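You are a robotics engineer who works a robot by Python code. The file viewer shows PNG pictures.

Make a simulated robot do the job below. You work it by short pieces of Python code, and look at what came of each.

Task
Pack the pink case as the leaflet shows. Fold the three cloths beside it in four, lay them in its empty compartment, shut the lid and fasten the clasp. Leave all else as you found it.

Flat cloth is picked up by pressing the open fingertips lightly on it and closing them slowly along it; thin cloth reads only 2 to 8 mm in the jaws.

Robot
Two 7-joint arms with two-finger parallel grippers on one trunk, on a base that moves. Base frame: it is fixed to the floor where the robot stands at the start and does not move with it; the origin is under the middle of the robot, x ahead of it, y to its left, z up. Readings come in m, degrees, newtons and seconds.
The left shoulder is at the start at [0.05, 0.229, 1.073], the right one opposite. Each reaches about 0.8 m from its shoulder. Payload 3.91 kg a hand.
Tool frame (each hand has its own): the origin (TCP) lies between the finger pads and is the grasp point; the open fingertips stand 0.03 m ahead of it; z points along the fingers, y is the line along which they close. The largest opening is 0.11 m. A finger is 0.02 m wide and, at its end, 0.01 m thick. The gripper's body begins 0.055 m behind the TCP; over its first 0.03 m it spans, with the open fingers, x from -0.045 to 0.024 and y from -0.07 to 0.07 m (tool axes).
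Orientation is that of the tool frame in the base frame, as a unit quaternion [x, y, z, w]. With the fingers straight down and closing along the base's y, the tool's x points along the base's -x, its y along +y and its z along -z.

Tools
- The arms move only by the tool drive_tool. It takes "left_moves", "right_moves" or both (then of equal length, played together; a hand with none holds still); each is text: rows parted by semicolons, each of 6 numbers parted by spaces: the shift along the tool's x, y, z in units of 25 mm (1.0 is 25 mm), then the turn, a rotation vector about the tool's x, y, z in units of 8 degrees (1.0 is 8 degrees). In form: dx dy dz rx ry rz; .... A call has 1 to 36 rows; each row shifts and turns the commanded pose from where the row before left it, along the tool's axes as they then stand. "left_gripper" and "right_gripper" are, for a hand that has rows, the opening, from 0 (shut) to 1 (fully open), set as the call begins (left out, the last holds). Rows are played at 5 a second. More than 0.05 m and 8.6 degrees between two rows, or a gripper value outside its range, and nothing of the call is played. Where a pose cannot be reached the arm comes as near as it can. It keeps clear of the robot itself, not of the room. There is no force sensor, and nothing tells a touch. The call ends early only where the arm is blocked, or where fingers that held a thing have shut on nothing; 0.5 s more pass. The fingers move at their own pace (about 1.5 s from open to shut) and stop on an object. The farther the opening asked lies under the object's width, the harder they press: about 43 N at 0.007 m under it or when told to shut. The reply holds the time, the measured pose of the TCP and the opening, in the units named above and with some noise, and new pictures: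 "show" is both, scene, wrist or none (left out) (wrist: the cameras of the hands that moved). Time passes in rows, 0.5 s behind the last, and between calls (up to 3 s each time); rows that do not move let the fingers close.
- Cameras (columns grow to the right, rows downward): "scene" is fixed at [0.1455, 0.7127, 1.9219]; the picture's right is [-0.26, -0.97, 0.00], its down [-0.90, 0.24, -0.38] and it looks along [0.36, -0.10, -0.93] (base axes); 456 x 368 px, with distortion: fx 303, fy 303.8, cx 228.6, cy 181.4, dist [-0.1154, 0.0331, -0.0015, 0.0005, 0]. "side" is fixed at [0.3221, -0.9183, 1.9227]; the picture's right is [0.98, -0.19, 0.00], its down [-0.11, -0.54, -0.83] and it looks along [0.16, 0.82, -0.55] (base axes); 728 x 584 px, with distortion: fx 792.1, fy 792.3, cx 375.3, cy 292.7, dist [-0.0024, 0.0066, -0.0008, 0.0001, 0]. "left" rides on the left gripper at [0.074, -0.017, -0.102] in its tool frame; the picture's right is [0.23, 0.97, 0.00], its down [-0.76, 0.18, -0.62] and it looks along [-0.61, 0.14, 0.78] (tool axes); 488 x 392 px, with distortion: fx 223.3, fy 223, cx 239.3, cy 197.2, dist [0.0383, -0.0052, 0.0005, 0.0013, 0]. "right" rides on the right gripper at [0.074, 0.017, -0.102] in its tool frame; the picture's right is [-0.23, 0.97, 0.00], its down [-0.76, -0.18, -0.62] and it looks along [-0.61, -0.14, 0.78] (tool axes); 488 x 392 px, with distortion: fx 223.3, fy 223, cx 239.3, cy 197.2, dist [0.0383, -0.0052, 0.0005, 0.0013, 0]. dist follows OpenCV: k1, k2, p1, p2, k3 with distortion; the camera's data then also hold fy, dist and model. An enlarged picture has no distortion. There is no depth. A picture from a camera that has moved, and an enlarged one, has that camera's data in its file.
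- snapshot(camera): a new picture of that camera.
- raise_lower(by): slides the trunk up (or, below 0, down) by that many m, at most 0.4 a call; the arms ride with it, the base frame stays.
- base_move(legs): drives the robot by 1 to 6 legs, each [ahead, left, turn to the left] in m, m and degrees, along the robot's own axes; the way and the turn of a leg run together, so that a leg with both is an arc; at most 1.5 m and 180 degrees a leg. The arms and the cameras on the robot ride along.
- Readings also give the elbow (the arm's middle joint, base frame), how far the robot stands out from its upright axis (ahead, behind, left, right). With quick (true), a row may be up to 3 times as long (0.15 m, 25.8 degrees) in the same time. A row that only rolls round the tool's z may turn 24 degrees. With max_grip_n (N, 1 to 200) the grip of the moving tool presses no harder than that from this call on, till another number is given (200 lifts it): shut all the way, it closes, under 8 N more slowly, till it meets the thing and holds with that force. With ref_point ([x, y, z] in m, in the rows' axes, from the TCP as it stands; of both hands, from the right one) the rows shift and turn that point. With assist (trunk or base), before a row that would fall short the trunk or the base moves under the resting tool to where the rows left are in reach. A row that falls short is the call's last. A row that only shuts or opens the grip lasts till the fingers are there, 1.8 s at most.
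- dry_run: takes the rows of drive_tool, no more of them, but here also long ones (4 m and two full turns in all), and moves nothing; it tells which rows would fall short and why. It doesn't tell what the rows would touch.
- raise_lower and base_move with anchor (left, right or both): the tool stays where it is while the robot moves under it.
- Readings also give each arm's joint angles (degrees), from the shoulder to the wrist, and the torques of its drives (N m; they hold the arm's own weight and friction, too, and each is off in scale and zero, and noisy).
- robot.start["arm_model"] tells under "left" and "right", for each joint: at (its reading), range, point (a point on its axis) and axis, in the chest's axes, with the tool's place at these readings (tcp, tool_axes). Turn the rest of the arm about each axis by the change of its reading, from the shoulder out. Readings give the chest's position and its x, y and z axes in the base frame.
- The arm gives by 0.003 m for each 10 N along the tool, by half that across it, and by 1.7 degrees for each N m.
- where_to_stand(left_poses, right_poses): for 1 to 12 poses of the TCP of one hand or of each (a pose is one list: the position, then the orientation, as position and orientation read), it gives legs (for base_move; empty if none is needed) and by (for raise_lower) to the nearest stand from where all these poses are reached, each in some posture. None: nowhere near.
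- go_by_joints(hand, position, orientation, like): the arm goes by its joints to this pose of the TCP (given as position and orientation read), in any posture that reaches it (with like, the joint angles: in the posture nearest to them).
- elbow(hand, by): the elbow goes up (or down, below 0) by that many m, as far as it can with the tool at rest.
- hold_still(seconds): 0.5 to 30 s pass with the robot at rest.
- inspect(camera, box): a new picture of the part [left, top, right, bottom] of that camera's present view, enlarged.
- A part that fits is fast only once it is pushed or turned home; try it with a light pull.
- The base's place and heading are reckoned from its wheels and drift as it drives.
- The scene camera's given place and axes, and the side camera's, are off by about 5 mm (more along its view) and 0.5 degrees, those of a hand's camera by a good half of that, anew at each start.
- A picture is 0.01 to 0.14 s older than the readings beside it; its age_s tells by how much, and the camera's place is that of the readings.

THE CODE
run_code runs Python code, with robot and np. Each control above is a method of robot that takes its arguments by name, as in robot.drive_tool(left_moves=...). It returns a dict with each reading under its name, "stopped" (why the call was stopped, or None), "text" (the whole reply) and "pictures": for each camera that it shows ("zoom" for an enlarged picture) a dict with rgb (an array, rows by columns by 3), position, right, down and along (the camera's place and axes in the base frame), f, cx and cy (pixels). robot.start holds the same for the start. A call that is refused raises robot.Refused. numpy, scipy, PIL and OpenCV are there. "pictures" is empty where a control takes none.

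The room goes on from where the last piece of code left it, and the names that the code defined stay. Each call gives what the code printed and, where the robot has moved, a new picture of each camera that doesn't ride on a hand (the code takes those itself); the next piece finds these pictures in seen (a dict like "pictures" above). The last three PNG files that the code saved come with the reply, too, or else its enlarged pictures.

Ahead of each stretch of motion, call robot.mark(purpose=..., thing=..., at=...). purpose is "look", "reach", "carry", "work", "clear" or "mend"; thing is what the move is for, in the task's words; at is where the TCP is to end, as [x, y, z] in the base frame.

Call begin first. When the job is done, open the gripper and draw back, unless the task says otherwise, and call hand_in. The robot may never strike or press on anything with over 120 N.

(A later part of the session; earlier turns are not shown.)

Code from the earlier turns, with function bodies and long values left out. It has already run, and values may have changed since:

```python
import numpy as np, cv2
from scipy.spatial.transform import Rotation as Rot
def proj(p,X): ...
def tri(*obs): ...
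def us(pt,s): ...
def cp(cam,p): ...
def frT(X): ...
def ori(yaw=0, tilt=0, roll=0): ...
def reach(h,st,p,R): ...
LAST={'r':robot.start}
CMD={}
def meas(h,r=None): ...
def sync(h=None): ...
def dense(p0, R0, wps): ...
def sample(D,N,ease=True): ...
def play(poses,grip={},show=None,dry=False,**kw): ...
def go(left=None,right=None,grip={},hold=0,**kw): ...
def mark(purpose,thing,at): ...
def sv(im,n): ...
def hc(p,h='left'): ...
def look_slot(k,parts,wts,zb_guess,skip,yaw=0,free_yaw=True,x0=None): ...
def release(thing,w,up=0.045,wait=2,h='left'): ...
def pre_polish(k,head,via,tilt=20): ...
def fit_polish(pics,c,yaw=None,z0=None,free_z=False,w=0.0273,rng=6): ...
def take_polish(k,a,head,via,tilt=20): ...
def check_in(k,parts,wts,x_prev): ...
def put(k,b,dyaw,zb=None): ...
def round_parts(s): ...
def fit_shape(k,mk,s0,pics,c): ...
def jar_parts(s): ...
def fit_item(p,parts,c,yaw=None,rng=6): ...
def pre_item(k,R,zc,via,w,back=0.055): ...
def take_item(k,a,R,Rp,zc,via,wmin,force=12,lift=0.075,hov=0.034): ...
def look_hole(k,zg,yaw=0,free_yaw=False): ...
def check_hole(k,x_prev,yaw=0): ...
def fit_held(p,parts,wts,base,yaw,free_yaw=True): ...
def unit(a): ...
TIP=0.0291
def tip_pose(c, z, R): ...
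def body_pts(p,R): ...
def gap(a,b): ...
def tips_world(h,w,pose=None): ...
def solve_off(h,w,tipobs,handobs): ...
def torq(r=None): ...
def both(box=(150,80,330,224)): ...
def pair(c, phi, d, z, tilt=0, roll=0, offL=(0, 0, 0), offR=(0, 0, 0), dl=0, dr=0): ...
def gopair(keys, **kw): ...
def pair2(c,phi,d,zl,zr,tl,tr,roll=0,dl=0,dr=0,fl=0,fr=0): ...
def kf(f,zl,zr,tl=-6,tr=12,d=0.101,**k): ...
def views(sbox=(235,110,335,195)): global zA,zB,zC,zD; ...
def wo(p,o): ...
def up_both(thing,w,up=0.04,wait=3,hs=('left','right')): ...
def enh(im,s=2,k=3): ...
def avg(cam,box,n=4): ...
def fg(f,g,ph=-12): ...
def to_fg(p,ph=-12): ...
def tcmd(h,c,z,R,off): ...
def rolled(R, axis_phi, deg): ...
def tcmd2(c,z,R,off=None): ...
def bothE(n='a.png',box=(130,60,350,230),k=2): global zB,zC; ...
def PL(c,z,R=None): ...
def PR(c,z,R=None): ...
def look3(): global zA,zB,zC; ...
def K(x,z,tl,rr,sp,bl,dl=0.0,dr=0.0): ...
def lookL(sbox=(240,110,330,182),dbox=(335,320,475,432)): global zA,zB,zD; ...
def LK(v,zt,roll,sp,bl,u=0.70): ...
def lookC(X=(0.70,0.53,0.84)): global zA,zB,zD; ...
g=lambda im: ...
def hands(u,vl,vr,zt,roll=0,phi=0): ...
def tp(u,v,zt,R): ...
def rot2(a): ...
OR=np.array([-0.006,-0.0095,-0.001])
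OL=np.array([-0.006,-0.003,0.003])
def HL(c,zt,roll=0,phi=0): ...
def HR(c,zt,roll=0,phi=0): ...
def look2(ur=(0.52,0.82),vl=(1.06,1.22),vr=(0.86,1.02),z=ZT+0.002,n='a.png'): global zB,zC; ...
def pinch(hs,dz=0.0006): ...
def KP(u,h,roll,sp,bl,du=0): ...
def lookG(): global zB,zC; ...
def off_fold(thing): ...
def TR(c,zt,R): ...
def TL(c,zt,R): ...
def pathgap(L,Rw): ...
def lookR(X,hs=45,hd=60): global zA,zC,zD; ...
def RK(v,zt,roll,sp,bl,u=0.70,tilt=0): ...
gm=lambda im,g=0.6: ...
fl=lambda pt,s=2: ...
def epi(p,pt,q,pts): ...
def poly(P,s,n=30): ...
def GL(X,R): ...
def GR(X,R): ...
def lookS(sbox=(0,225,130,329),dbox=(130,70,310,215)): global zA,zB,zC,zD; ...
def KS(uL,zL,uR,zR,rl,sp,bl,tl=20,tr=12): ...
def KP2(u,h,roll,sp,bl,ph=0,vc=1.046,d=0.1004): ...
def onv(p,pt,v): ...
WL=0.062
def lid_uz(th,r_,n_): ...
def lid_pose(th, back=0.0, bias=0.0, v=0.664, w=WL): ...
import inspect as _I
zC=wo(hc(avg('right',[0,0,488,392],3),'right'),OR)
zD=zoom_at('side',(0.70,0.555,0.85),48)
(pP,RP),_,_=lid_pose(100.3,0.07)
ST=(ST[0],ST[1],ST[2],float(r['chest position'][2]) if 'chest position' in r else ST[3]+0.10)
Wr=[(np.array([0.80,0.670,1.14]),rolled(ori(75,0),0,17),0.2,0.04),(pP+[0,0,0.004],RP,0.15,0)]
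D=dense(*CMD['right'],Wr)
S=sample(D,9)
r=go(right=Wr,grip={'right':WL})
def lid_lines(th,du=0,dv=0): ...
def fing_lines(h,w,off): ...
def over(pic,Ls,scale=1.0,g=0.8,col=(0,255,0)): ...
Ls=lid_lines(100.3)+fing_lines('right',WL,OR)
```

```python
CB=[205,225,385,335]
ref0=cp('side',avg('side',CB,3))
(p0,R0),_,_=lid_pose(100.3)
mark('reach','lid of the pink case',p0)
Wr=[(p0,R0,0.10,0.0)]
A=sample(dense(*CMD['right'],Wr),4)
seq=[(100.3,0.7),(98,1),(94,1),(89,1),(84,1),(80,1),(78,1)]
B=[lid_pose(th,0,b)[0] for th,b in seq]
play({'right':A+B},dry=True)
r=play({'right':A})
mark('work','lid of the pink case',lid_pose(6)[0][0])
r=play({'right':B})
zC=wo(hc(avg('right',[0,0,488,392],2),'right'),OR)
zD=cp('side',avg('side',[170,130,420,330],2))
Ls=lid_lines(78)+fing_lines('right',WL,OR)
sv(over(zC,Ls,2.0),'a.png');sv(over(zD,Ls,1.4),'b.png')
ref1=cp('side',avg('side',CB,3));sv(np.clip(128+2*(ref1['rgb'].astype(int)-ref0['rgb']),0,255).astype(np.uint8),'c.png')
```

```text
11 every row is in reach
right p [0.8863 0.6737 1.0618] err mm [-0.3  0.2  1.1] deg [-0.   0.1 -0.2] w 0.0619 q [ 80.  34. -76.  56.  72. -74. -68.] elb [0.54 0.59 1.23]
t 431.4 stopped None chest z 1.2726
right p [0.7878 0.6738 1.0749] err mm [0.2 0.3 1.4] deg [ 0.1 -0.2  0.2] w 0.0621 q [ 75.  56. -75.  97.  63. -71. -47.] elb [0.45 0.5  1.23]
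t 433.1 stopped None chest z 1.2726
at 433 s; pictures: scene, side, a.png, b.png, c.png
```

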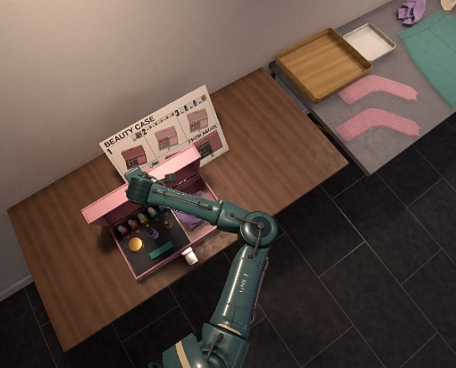

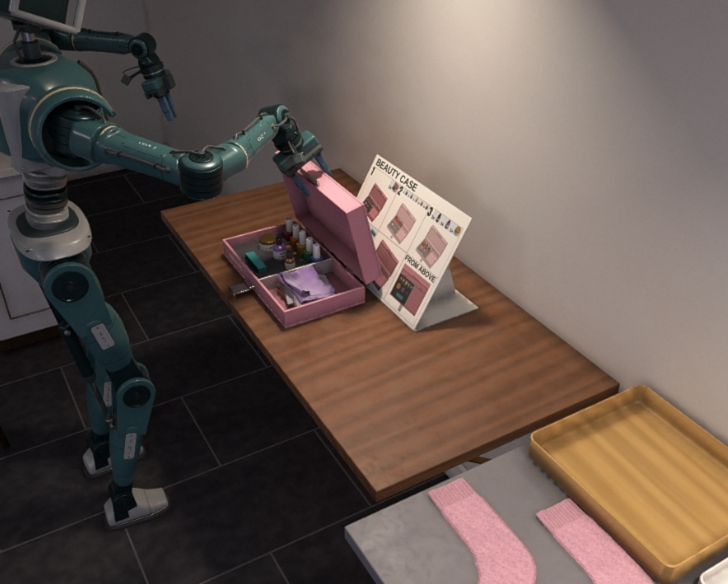

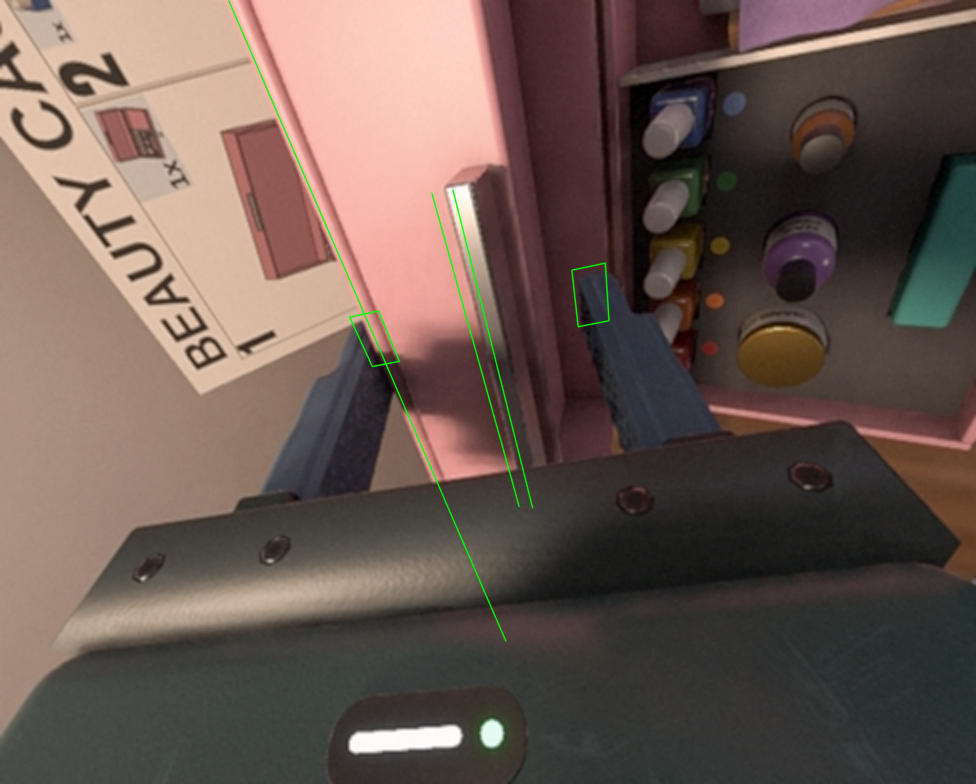

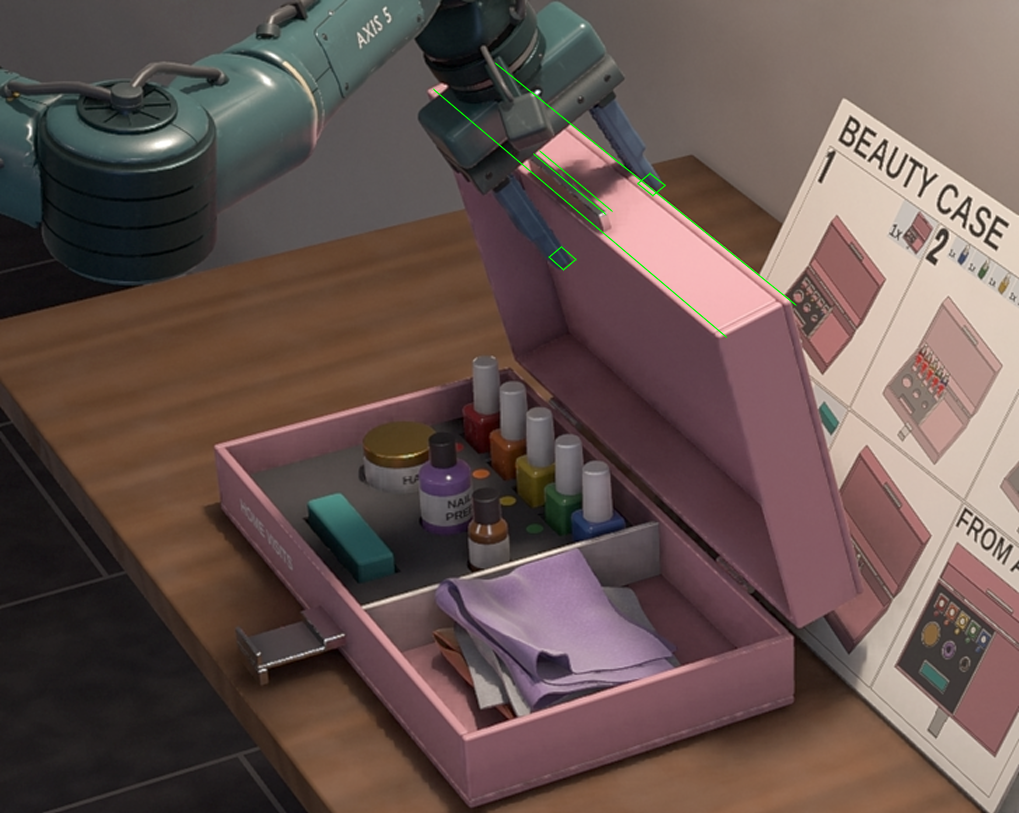

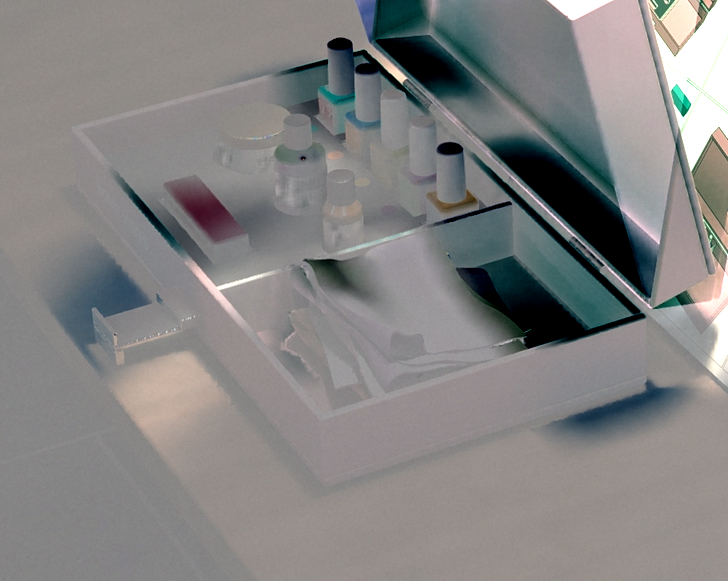

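```python
RLp=rolled(ori(-60,0),-60,30)
pLp,_=TL((0.665,0.715),0.893+0.005,RLp)
print('left press',pLp,reach('left',ST,pLp,RLp)[:2])
pLw=np.array([0.62,0.945,0.985])
seq=[(75,1),(70,1),(63,0.9),(56,0.8),(49,0.7),(42,0.6),(36,0.6),(30,0.6),(25,0.6),(22,0.6),(20,0.6)]
B=[lid_pose(th,0,b)[0] for th,b in seq]
L=sample(dense(*CMD['left'],[(pLw,RLp,0.2,0)]),len(B))
play({'right':B,'left':L},dry=True)
print(pathgap(L,B))
```

```text
left press [0.6634 0.7306 0.9197] (np.float64(6.890001866599718), array([ 63.1816, -16.11  , -92.3521,  57.9914,  55.0582, -52.5152,  20.3608]))
11 every row is in reach
Traceback (most recent call last):
  File "code176", line 9, in <module>
    print(pathgap(L,B))
          ~~~~~~~^^^^^
  File "code121", line 4, in pathgap
    D=[dense(*CMD['left'],L),dense(*CMD['right'],Rw)];S=[sample(d,14) for d in D];return np.round([gap(a,b) for a,b in zip(*S)],3)
       ~~~~~^^^^^^^^^^^^^^^^
  File "code15", line 25, in dense
    v=np.array([wps[min(int(x),n-1)][2] for x in (par[1:]+par[:-1])/2])
                ~~~~~~~~~~~~~~~~~~~~^^^
IndexError: tuple index out of range
at 433 s; pictures: scene, side
```

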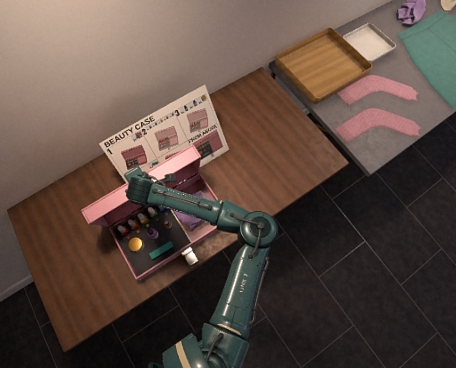

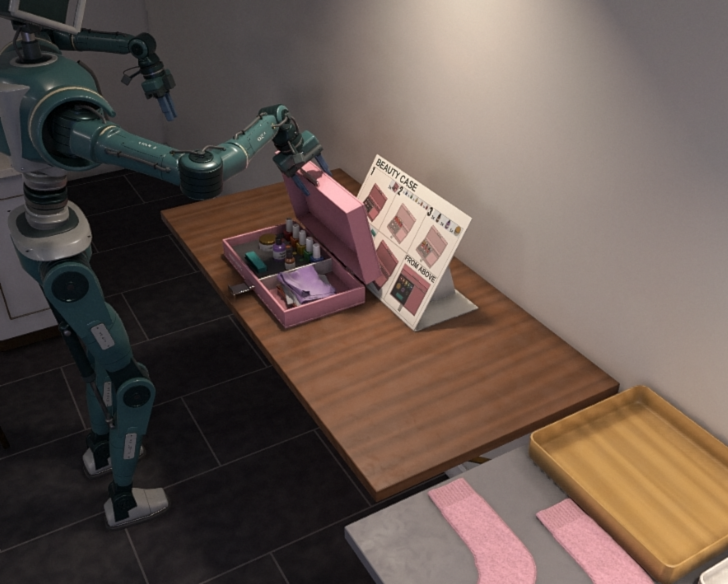

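```python
for c in((0.655,0.715),(0.655,0.735),(0.645,0.745)):
    for phi in(-60,-75,-90):
        o=[]
        for tl in(25,35,45):
            R=rolled(ori(phi,0),phi,tl);p,_=TL(c,0.898,R);o.append(round(reach('left',ST,p,R)[0]))
        print(c,phi,o)
print([round(gap(a,b),3) for a,b in zip(L,B)])
```

```text
(0.655, 0.715) -60 [4, 11, 16]
(0.655, 0.715) -75 [4, 11, 17]
(0.655, 0.715) -90 [2, 9, 14]
(0.655, 0.735) -60 [8, 15, 20]
(0.655, 0.735) -75 [9, 16, 21]
(0.655, 0.735) -90 [7, 14, 18]
(0.645, 0.745) -60 [11, 17, 22]
(0.645, 0.745) -75 [12, 18, 23]
(0.645, 0.745) -90 [11, 17, 21]
[np.float64(0.47), np.float64(0.438), np.float64(0.406), np.float64(0.375), np.float64(0.345), np.float64(0.315), np.float64(0.285), np.float64(0.256), np.float64(0.226), np.float64(0.197), np.float64(0.182)]
at 433 s; pictures: none, as the robot has not moved
```

```python
RLp=rolled(ori(-70,0),-70,40)
pLp,_=TL((0.655,0.73),0.893+0.0064,RLp)
L=sample(dense(*CMD['left'],[(pLw,RLp,0.2,0)]),len(B))
d=play({'right':B,'left':L},dry=True)
assert 'every row' in d['text']
r=play({'right':B,'left':L},grip={'left':0.045})
zC=wo(hc(avg('right',[0,0,488,392],2),'right'),OR)
zD=cp('side',avg('side',[170,130,420,330],2))
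Ls=lid_lines(20)+fing_lines('right',WL,OR)
sv(over(zC,Ls,2.0),'a.png');sv(over(zD,Ls,1.4),'b.png')
zA=cp('scene',avg('scene',[100,85,235,185],3));sv(cv2.resize(gm(zA['rgb'],0.8),None,fx=2.4,fy=2.4,interpolation=cv2.INTER_CUBIC),'c.png')
```

```text
11 every row is in reach
right p [0.6071 0.6733 0.958 ] err mm [ 0.3 -0.2  0.7] deg [-0.1 -0.3  0.3] w 0.0621 q [ 40.  79. -86. 133. -11. -54.   6.] elb [0.32 0.44 1.21]
left p [0.6206 0.9449 0.9871] err mm [ 0.6 -0.1  2.1] deg [-0.2  0.3  0. ] w 0.0455 q [ 74.  32. -99. 113.  57. -41.  20.] elb [0.53 1.35 1.19]
t 435.8 stopped None chest z 1.2721
at 436 s; pictures: scene, side, a.png, b.png, c.png
```

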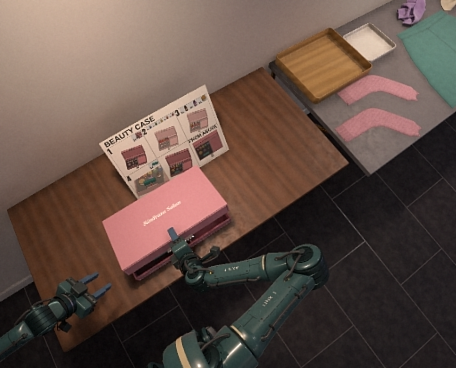

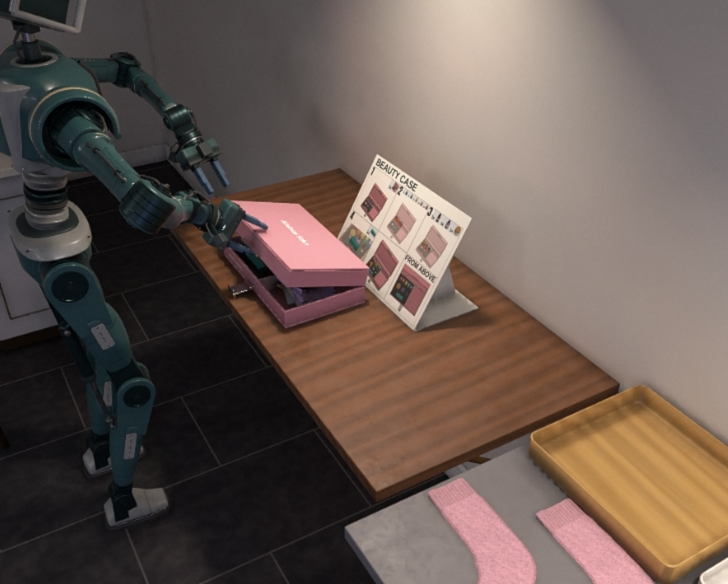

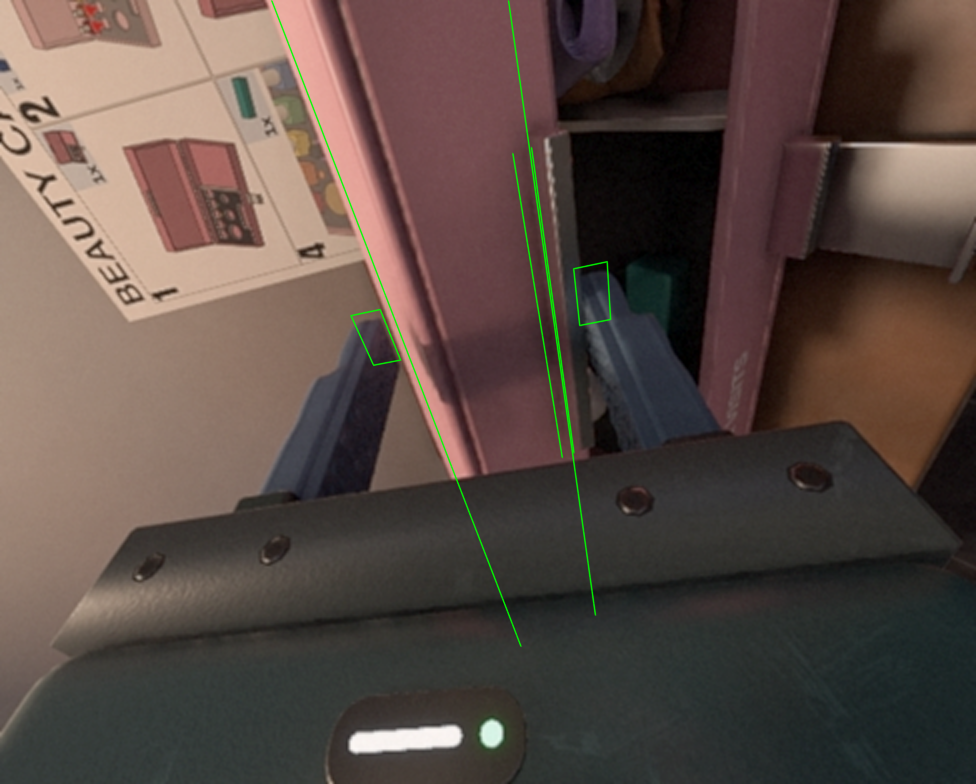

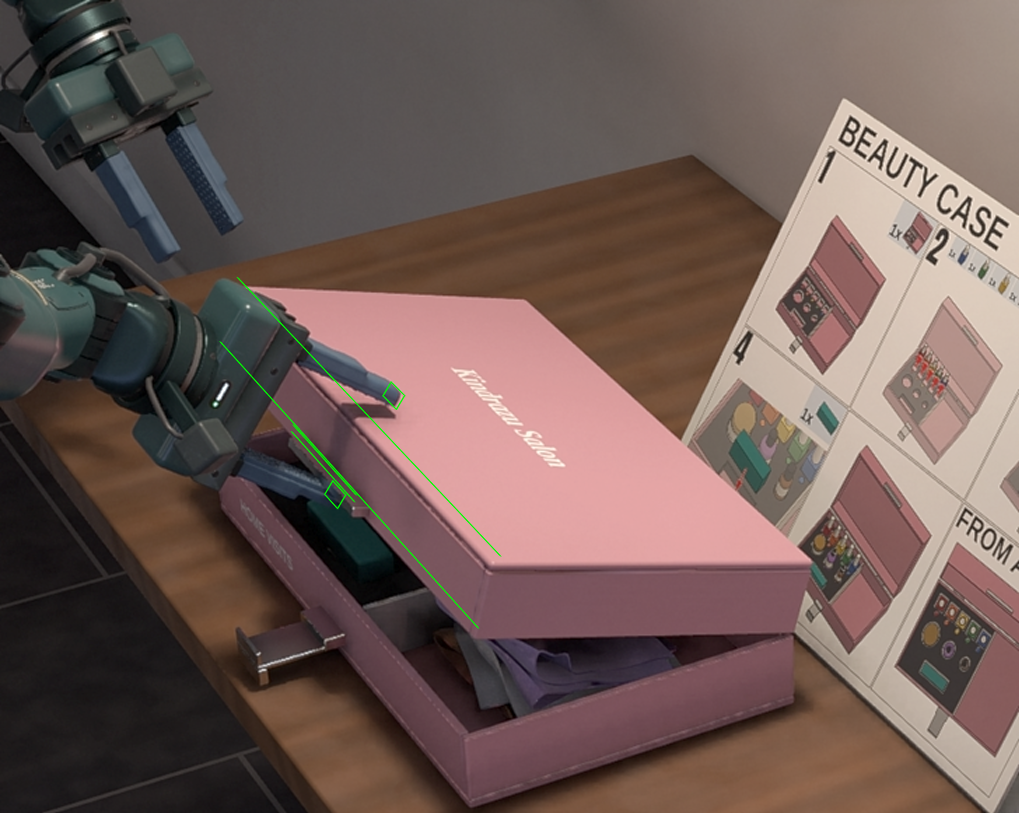

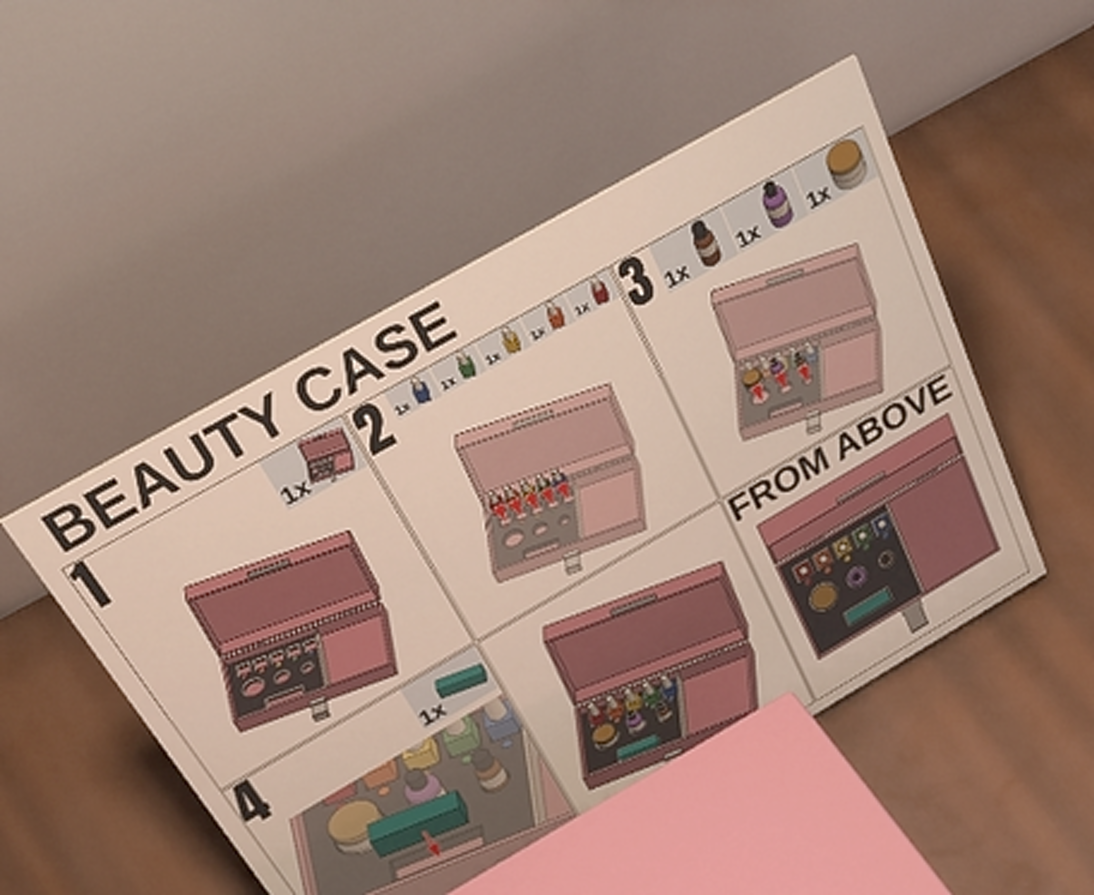

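```python
def case_lines(du=0,dv=0,dz=0):
    o=np.array([du,dv,dz]);L=[]
    for u,z in((0.593,0.848),(0.593,0.799),(0.598,0.848)):
        L.append(np.array([[u,v,z] for v in np.linspace(0.462,0.863,30)])+o)
    L.append(np.array([[0.593,0.646,0.822],[0.5795,0.646,0.822],[0.5795,0.680,0.822],[0.593,0.680,0.822]])+o)
    return L
PV=np.array([0.5785,0.814])
def flap_uz(ph,r_,n_):
    t=np.radians(ph);return PV+r_*np.array([-np.cos(t),np.sin(t)])+n_*np.array([np.sin(t),np.cos(t)])
FL=[(0,0.001),(0.041,0.001),(0.041,0.011),(0.0435,0.011),(0.0435,-0.012),(0.0385,-0.012),(0.0385,-0.001),(0,-0.001)]
def flap_lines(ph,du=0,dv=0,dz=0):
    o=np.array([du,dv,dz]);L=[]
    for v in(0.646,0.680):
        L.append(np.array([[flap_uz(ph,*q)[0],v,flap_uz(ph,*q)[1]] for q in FL])+o)
    X=flap_uz(ph,0.0435,0.011);L.append(np.array([[X[0],v,X[1]] for v in(0.646,0.68)])+o)
    return L
Ls=lid_lines(18)+fing_lines('right',WL,OR)+case_lines()+flap_lines(0)
sv(over(zC,Ls,2.4,0.6),'a.png')
zE=cp('side',avg('side',[205,215,295,315],3));sv(over(zE,Ls,1.6,0.6),'b.png')
zB=wo(hc(avg('left',[0,0,488,392],2)),OL);sv(over(zB,Ls,2.4,0.6),'c.png')
```

```text
at 436 s; pictures: a.png, b.png, c.png
```

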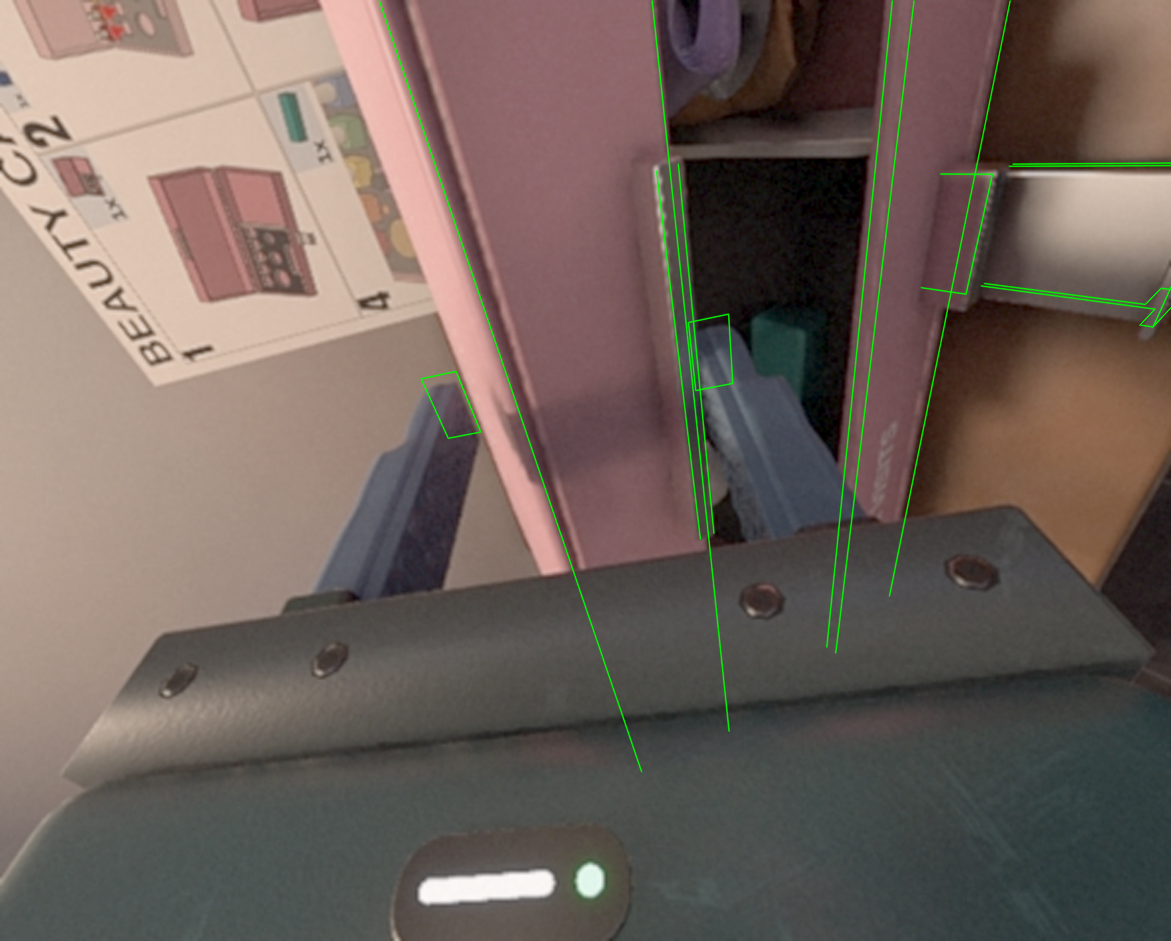

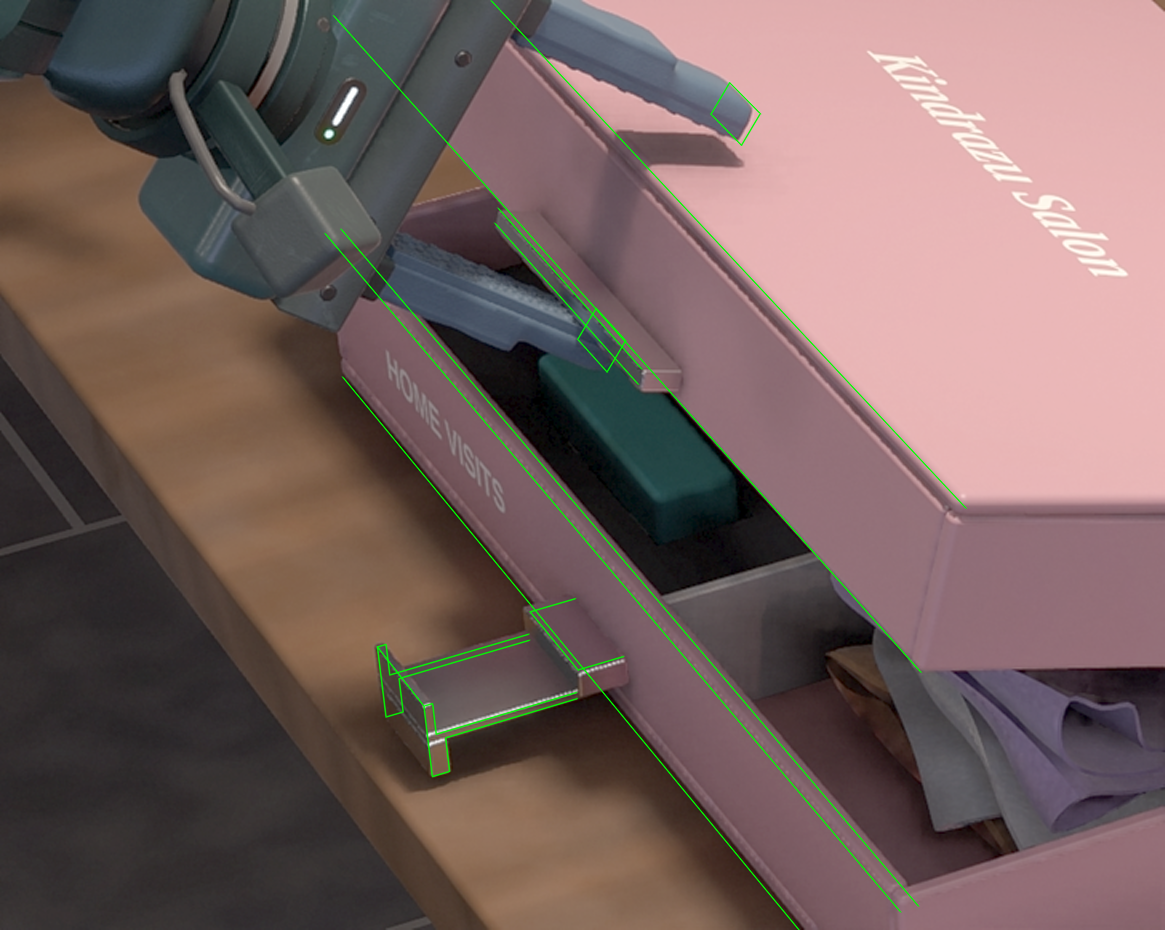

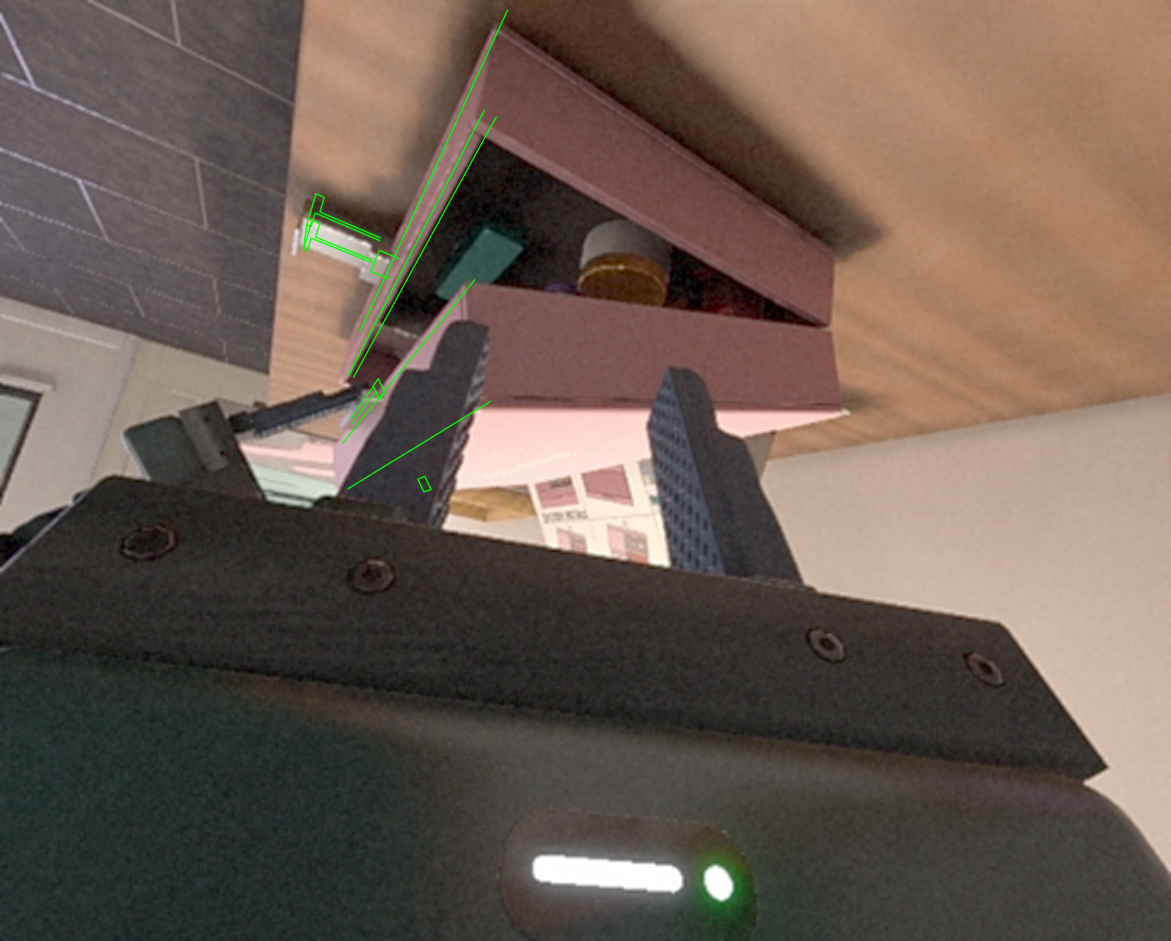

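```python
def cl_pose(c,tilt=30,v=0.664):
    return TR((c[0],v),c[1],ori(0,tilt))
seq=[(16,-1),(13,-1),(10,-1),(7,-1),(4.5,-1),(2.5,-1),(1,-1),(0,-1),(0,-0.2)]
B=[lid_pose(th,0,b)[0] for th,b in seq]
print(CMD['right'][0]);print(np.round([b[0] for b in B],4))
for p,R in B[-3:]:
    print([np.round(p+OR+TIP*R[:,2]+s*WL/2*R[:,1],4).tolist() for s in(-1,1)])
pE,RE=B[-1]
RC=ori(0,30)
Rm=Rot.from_matrix(RE)*Rot.from_rotvec(0.55*(Rot.from_matrix(RE).inv()*Rot.from_matrix(RC)).as_rotvec());Rm=Rm.as_matrix()
pPre,_=cl_pose((0.5225,0.831))
Wr=[(pE-0.022*RE[:,2],RE,0.10,0.012),(np.array([0.548,0.664,0.892])-TIP*Rm[:,2]-OR,Rm,0.10,0.025),(pPre,RC,0.10,0)]
Dr=dense(pE,RE,Wr);print(Dr[3][-1])
N=13;B2=sample(Dr,N)
Wl=[(pLp+[-0.012,0.10,0.05],RLp,0.15,0.05),(pLp+[0,0,0.016],RLp,0.10,0)]
L2=sample(dense(*CMD['left'],Wl),N)
for a,b in zip(L2,B2):
    p,R=b;print(round(gap(a,b),3),[np.round(p+OR+TIP*R[:,2]+s*(WL/2+0.003)*R[:,1],3).tolist() for s in(-1,1)])
d=play({'right':B+B2,'left':[CMD['left']]*len(B)+L2},dry=True)
```

```text
[0.6068 0.6735 0.9573]
[[0.6015 0.6735 0.9528]
 [0.5957 0.6735 0.9423]
 [0.5916 0.6735 0.9307]
 [0.5888 0.6735 0.9185]
 [0.587  0.6735 0.9083]
 [0.5858 0.6735 0.9   ]
 [0.5852 0.6735 0.8938]
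 [0.5848 0.6735 0.8897]
 [0.5848 0.6735 0.8869]]
[[0.6199, 0.664, 0.9049], [0.5886, 0.664, 0.8514]]
[[0.6195, 0.664, 0.901], [0.5885, 0.664, 0.8473]]
[[0.6195, 0.664, 0.8982], [0.5885, 0.664, 0.8445]]
2.8329087579241663
0.201 [[0.609, 0.664, 0.908], [0.575, 0.664, 0.849]]
0.183 [[0.598, 0.661, 0.913], [0.563, 0.667, 0.855]]
0.169 [[0.593, 0.656, 0.913], [0.557, 0.671, 0.857]]
0.156 [[0.588, 0.651, 0.913], [0.551, 0.675, 0.861]]
0.141 [[0.581, 0.647, 0.912], [0.546, 0.68, 0.864]]
0.13 [[0.574, 0.643, 0.91], [0.541, 0.684, 0.867]]
0.12 [[0.567, 0.639, 0.905], [0.537, 0.687, 0.868]]
0.107 [[0.559, 0.636, 0.898], [0.533, 0.691, 0.867]]
0.094 [[0.551, 0.634, 0.886], [0.53, 0.693, 0.861]]
0.084 [[0.543, 0.632, 0.87], [0.527, 0.695, 0.852]]
0.075 [[0.535, 0.63, 0.854], [0.525, 0.697, 0.844]]
0.068 [[0.527, 0.63, 0.839], [0.523, 0.698, 0.835]]
0.065 [[0.522, 0.63, 0.831], [0.522, 0.698, 0.831]]
22 every row is in reach
at 436 s; pictures: scene, side
```

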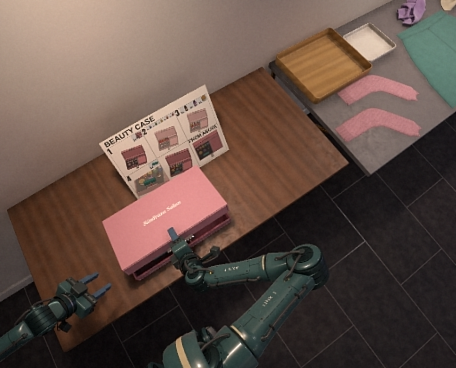

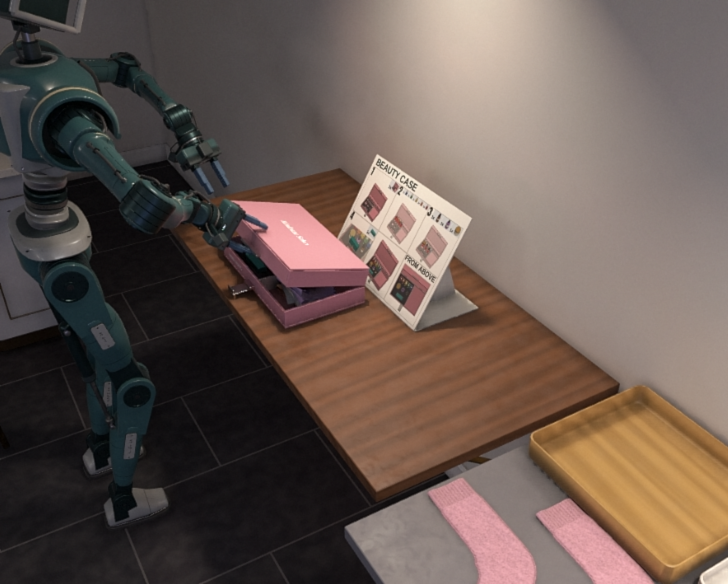

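```python
mark('work','lid of the pink case',pE)
r=play({'right':B})
zS0=cp('side',avg('side',[205,215,375,330],1))
if not r['stopped']:
    mark('reach','clasp of the pink case',pPre)
    r=play({'right':B2,'left':L2},grip={'right':0.056})
zC=wo(hc(avg('right',[0,0,488,392],3),'right'),OR)
zE=cp('side',avg('side',[205,200,375,330],3))
Ls=lid_lines(0)+fing_lines('right',0.056,OR)+case_lines()+flap_lines(0)
sv(over(zC,Ls,2.4,0.6),'a.png');sv(over(zE,lid_lines(0)+fing_lines('right',0.056,OR)+fing_lines('left',0.045,OL),1.6,0.6),'b.png')
sv(cv2.resize(gm(zS0['rgb'],0.6),None,fx=1.3,fy=1.3),'c.png')
```

```text
right p [0.5857 0.6732 0.8897] err mm [ 0.9 -0.3  2.8] deg [-0.  -0.3  0.1] w 0.0621 q [ 30.  71. -93. 122. -40. -58.  25.] elb [0.33 0.45 1.17]
t 437.8 stopped None chest z 1.2723
right p [0.515  0.6733 0.8574] err mm [ 1.  -0.2  0.2] deg [-0.   0.  -0.2] w 0.0561 q [ 22.  76. -80. 129.   2. -53.  87.] elb [0.31 0.45 1.19]
left p [0.6554 0.7501 0.9367] err mm [ 1.1 -0.4  2.5] deg [-0.2  0.1  0.1] w 0.0455 q [ 67.  -6. -98.  72.  59. -39.  17.] elb [0.55 1.15 1.15]
t 440.8 stopped None chest z 1.2727
at 441 s; pictures: scene, side, a.png, b.png, c.png
```

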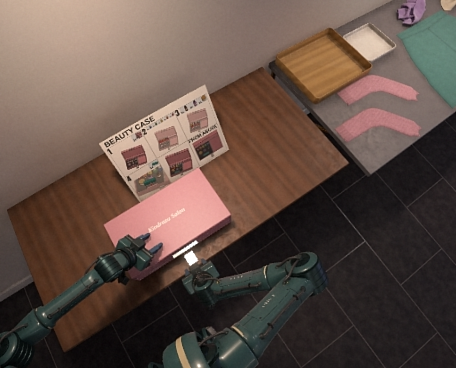

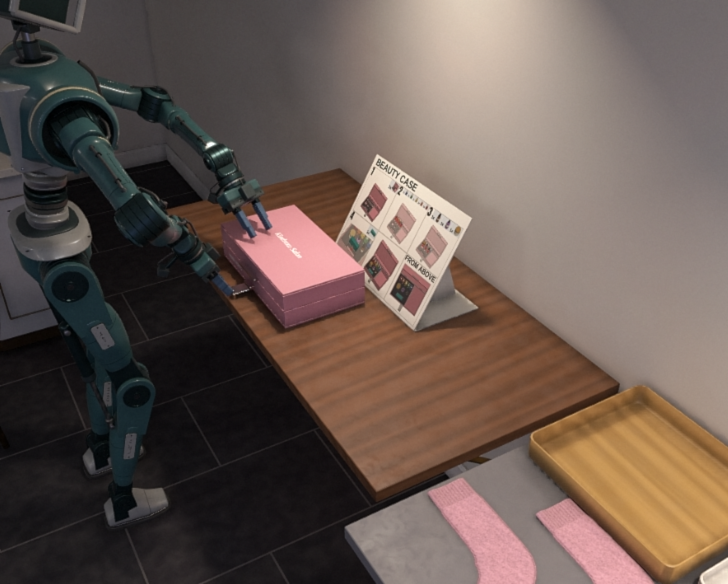

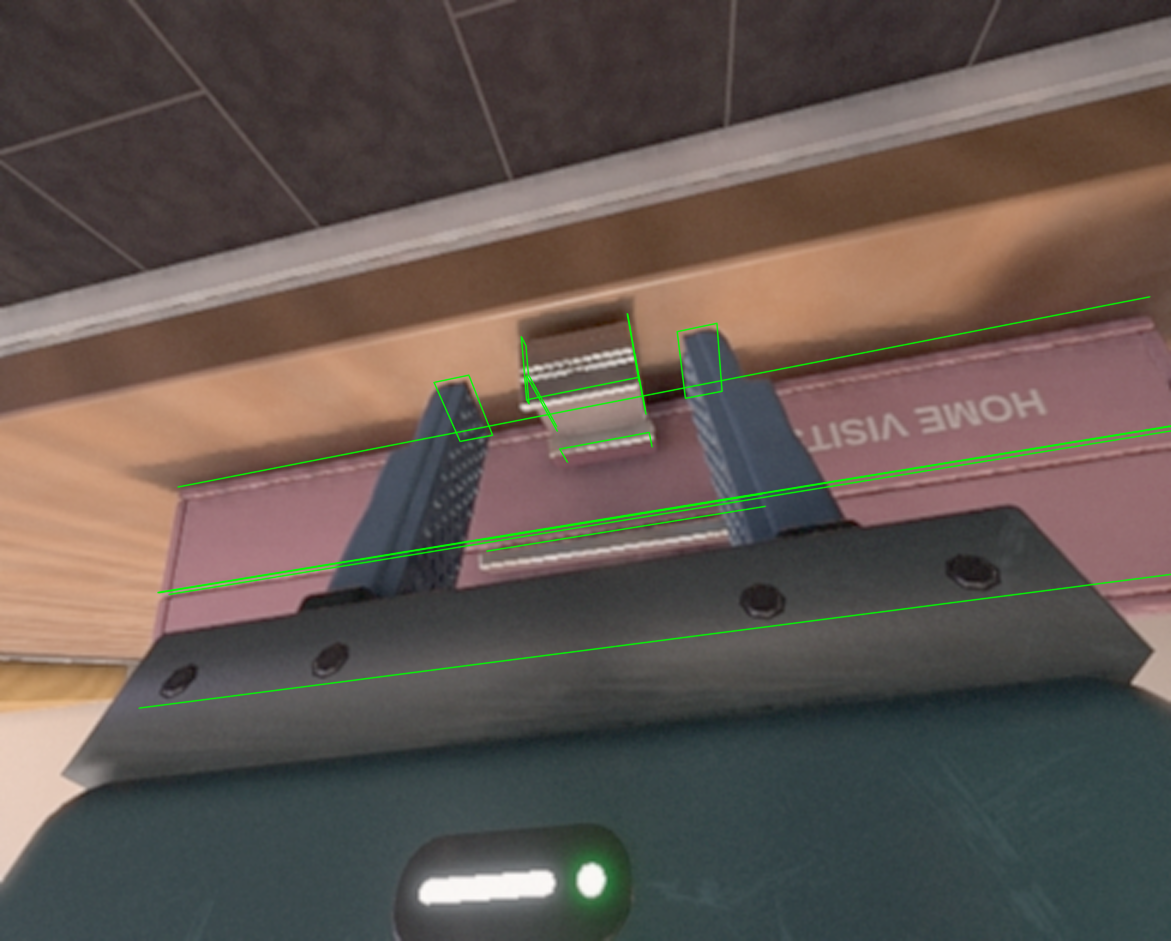

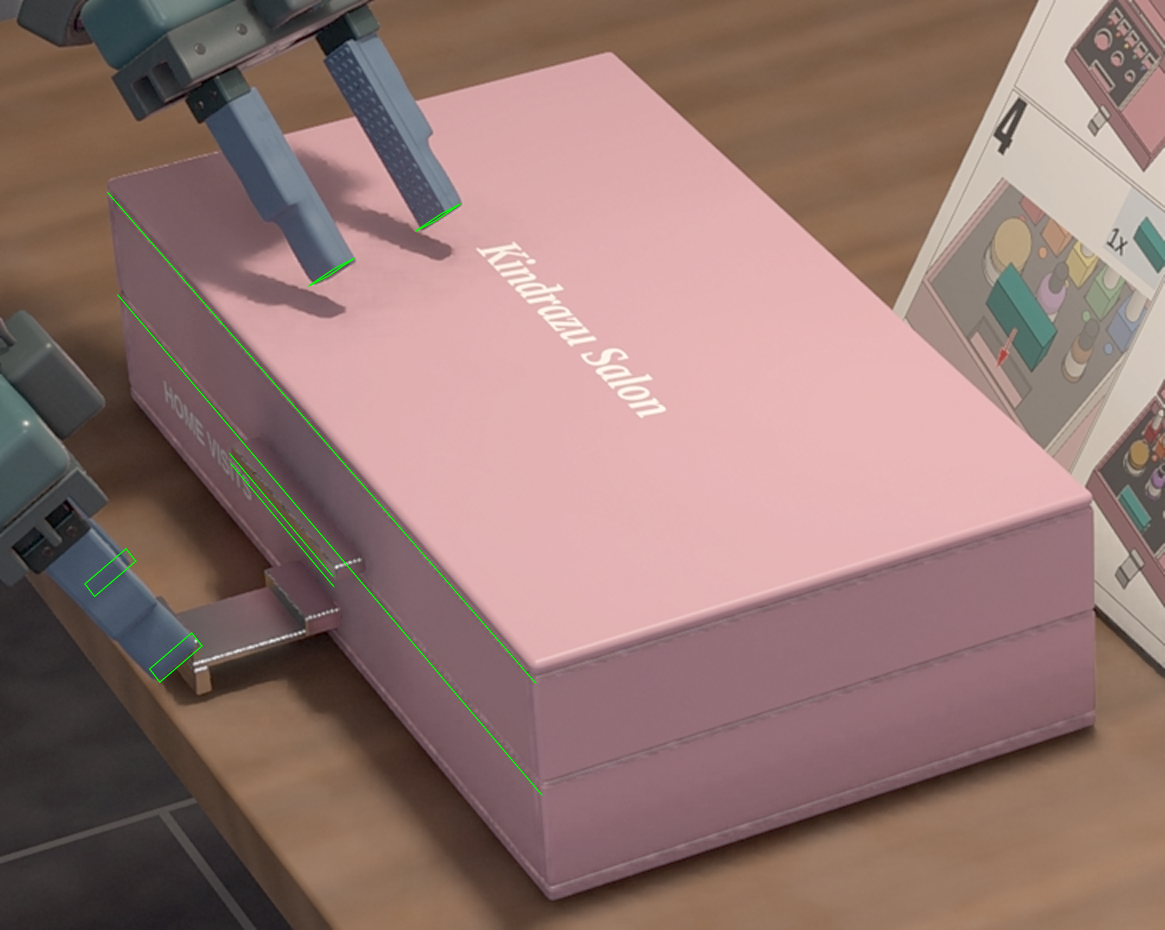

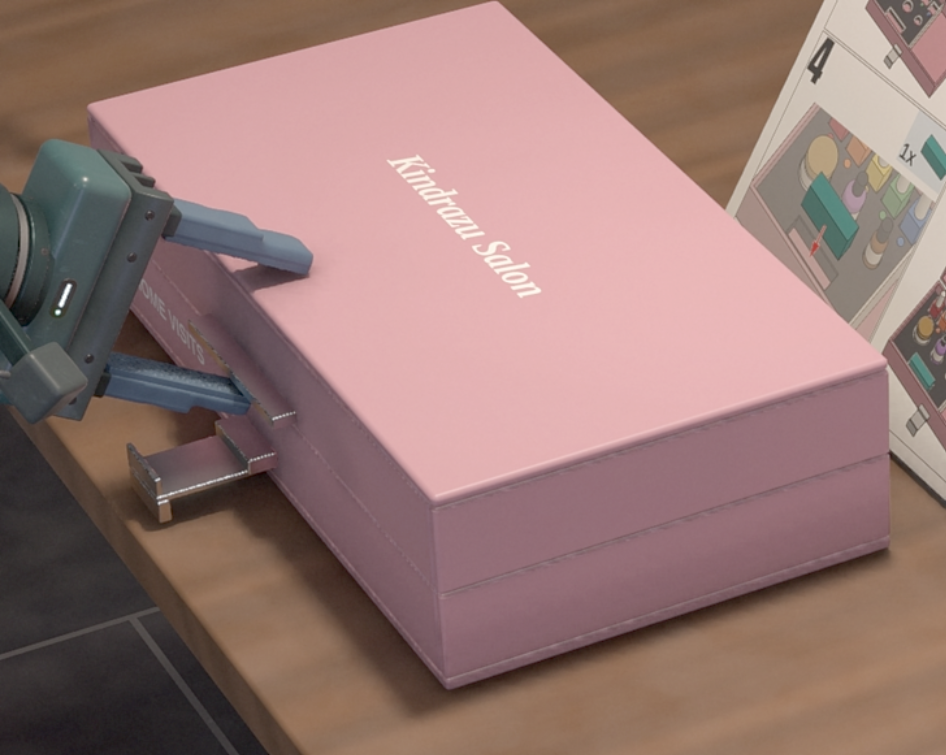

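```python
zE=cp('side',avg('side',[210,262,280,318],4))
Ls=lid_lines(0)+fing_lines('right',0.056,OR)+case_lines()+flap_lines(0)
sv(np.vstack([cv2.resize(gm(zE['rgb'],0.6),None,fx=1.6,fy=1.6,interpolation=cv2.INTER_CUBIC)]),'a.png')
zC2=wo(hc(avg('right',[180,110,330,250],4),'right'),OR);print(zC2['rgb'].shape,zE['rgb'].shape)
sv(cv2.resize(gm(zC2['rgb'],0.6),None,fx=2.4,fy=2.4,interpolation=cv2.INTER_CUBIC),'b.png')
zB=wo(hc(avg('left',[0,0,488,392],3)),OL);sv(over(zB,lid_lines(0)+fing_lines('left',0.0455,OL)+flap_lines(0)+fing_lines('right',0.056,OR),2.4,0.6),'c.png')
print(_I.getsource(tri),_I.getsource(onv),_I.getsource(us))
```

```text
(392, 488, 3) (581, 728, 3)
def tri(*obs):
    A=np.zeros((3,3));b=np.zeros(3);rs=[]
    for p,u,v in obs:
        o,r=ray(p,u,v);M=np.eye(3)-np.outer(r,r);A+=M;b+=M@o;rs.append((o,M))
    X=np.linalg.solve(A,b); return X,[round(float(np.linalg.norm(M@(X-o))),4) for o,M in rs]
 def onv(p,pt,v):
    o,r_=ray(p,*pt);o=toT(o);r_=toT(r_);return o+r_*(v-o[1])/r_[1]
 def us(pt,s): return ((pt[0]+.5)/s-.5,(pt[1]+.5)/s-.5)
at 441 s; pictures: a.png, b.png, c.png
```

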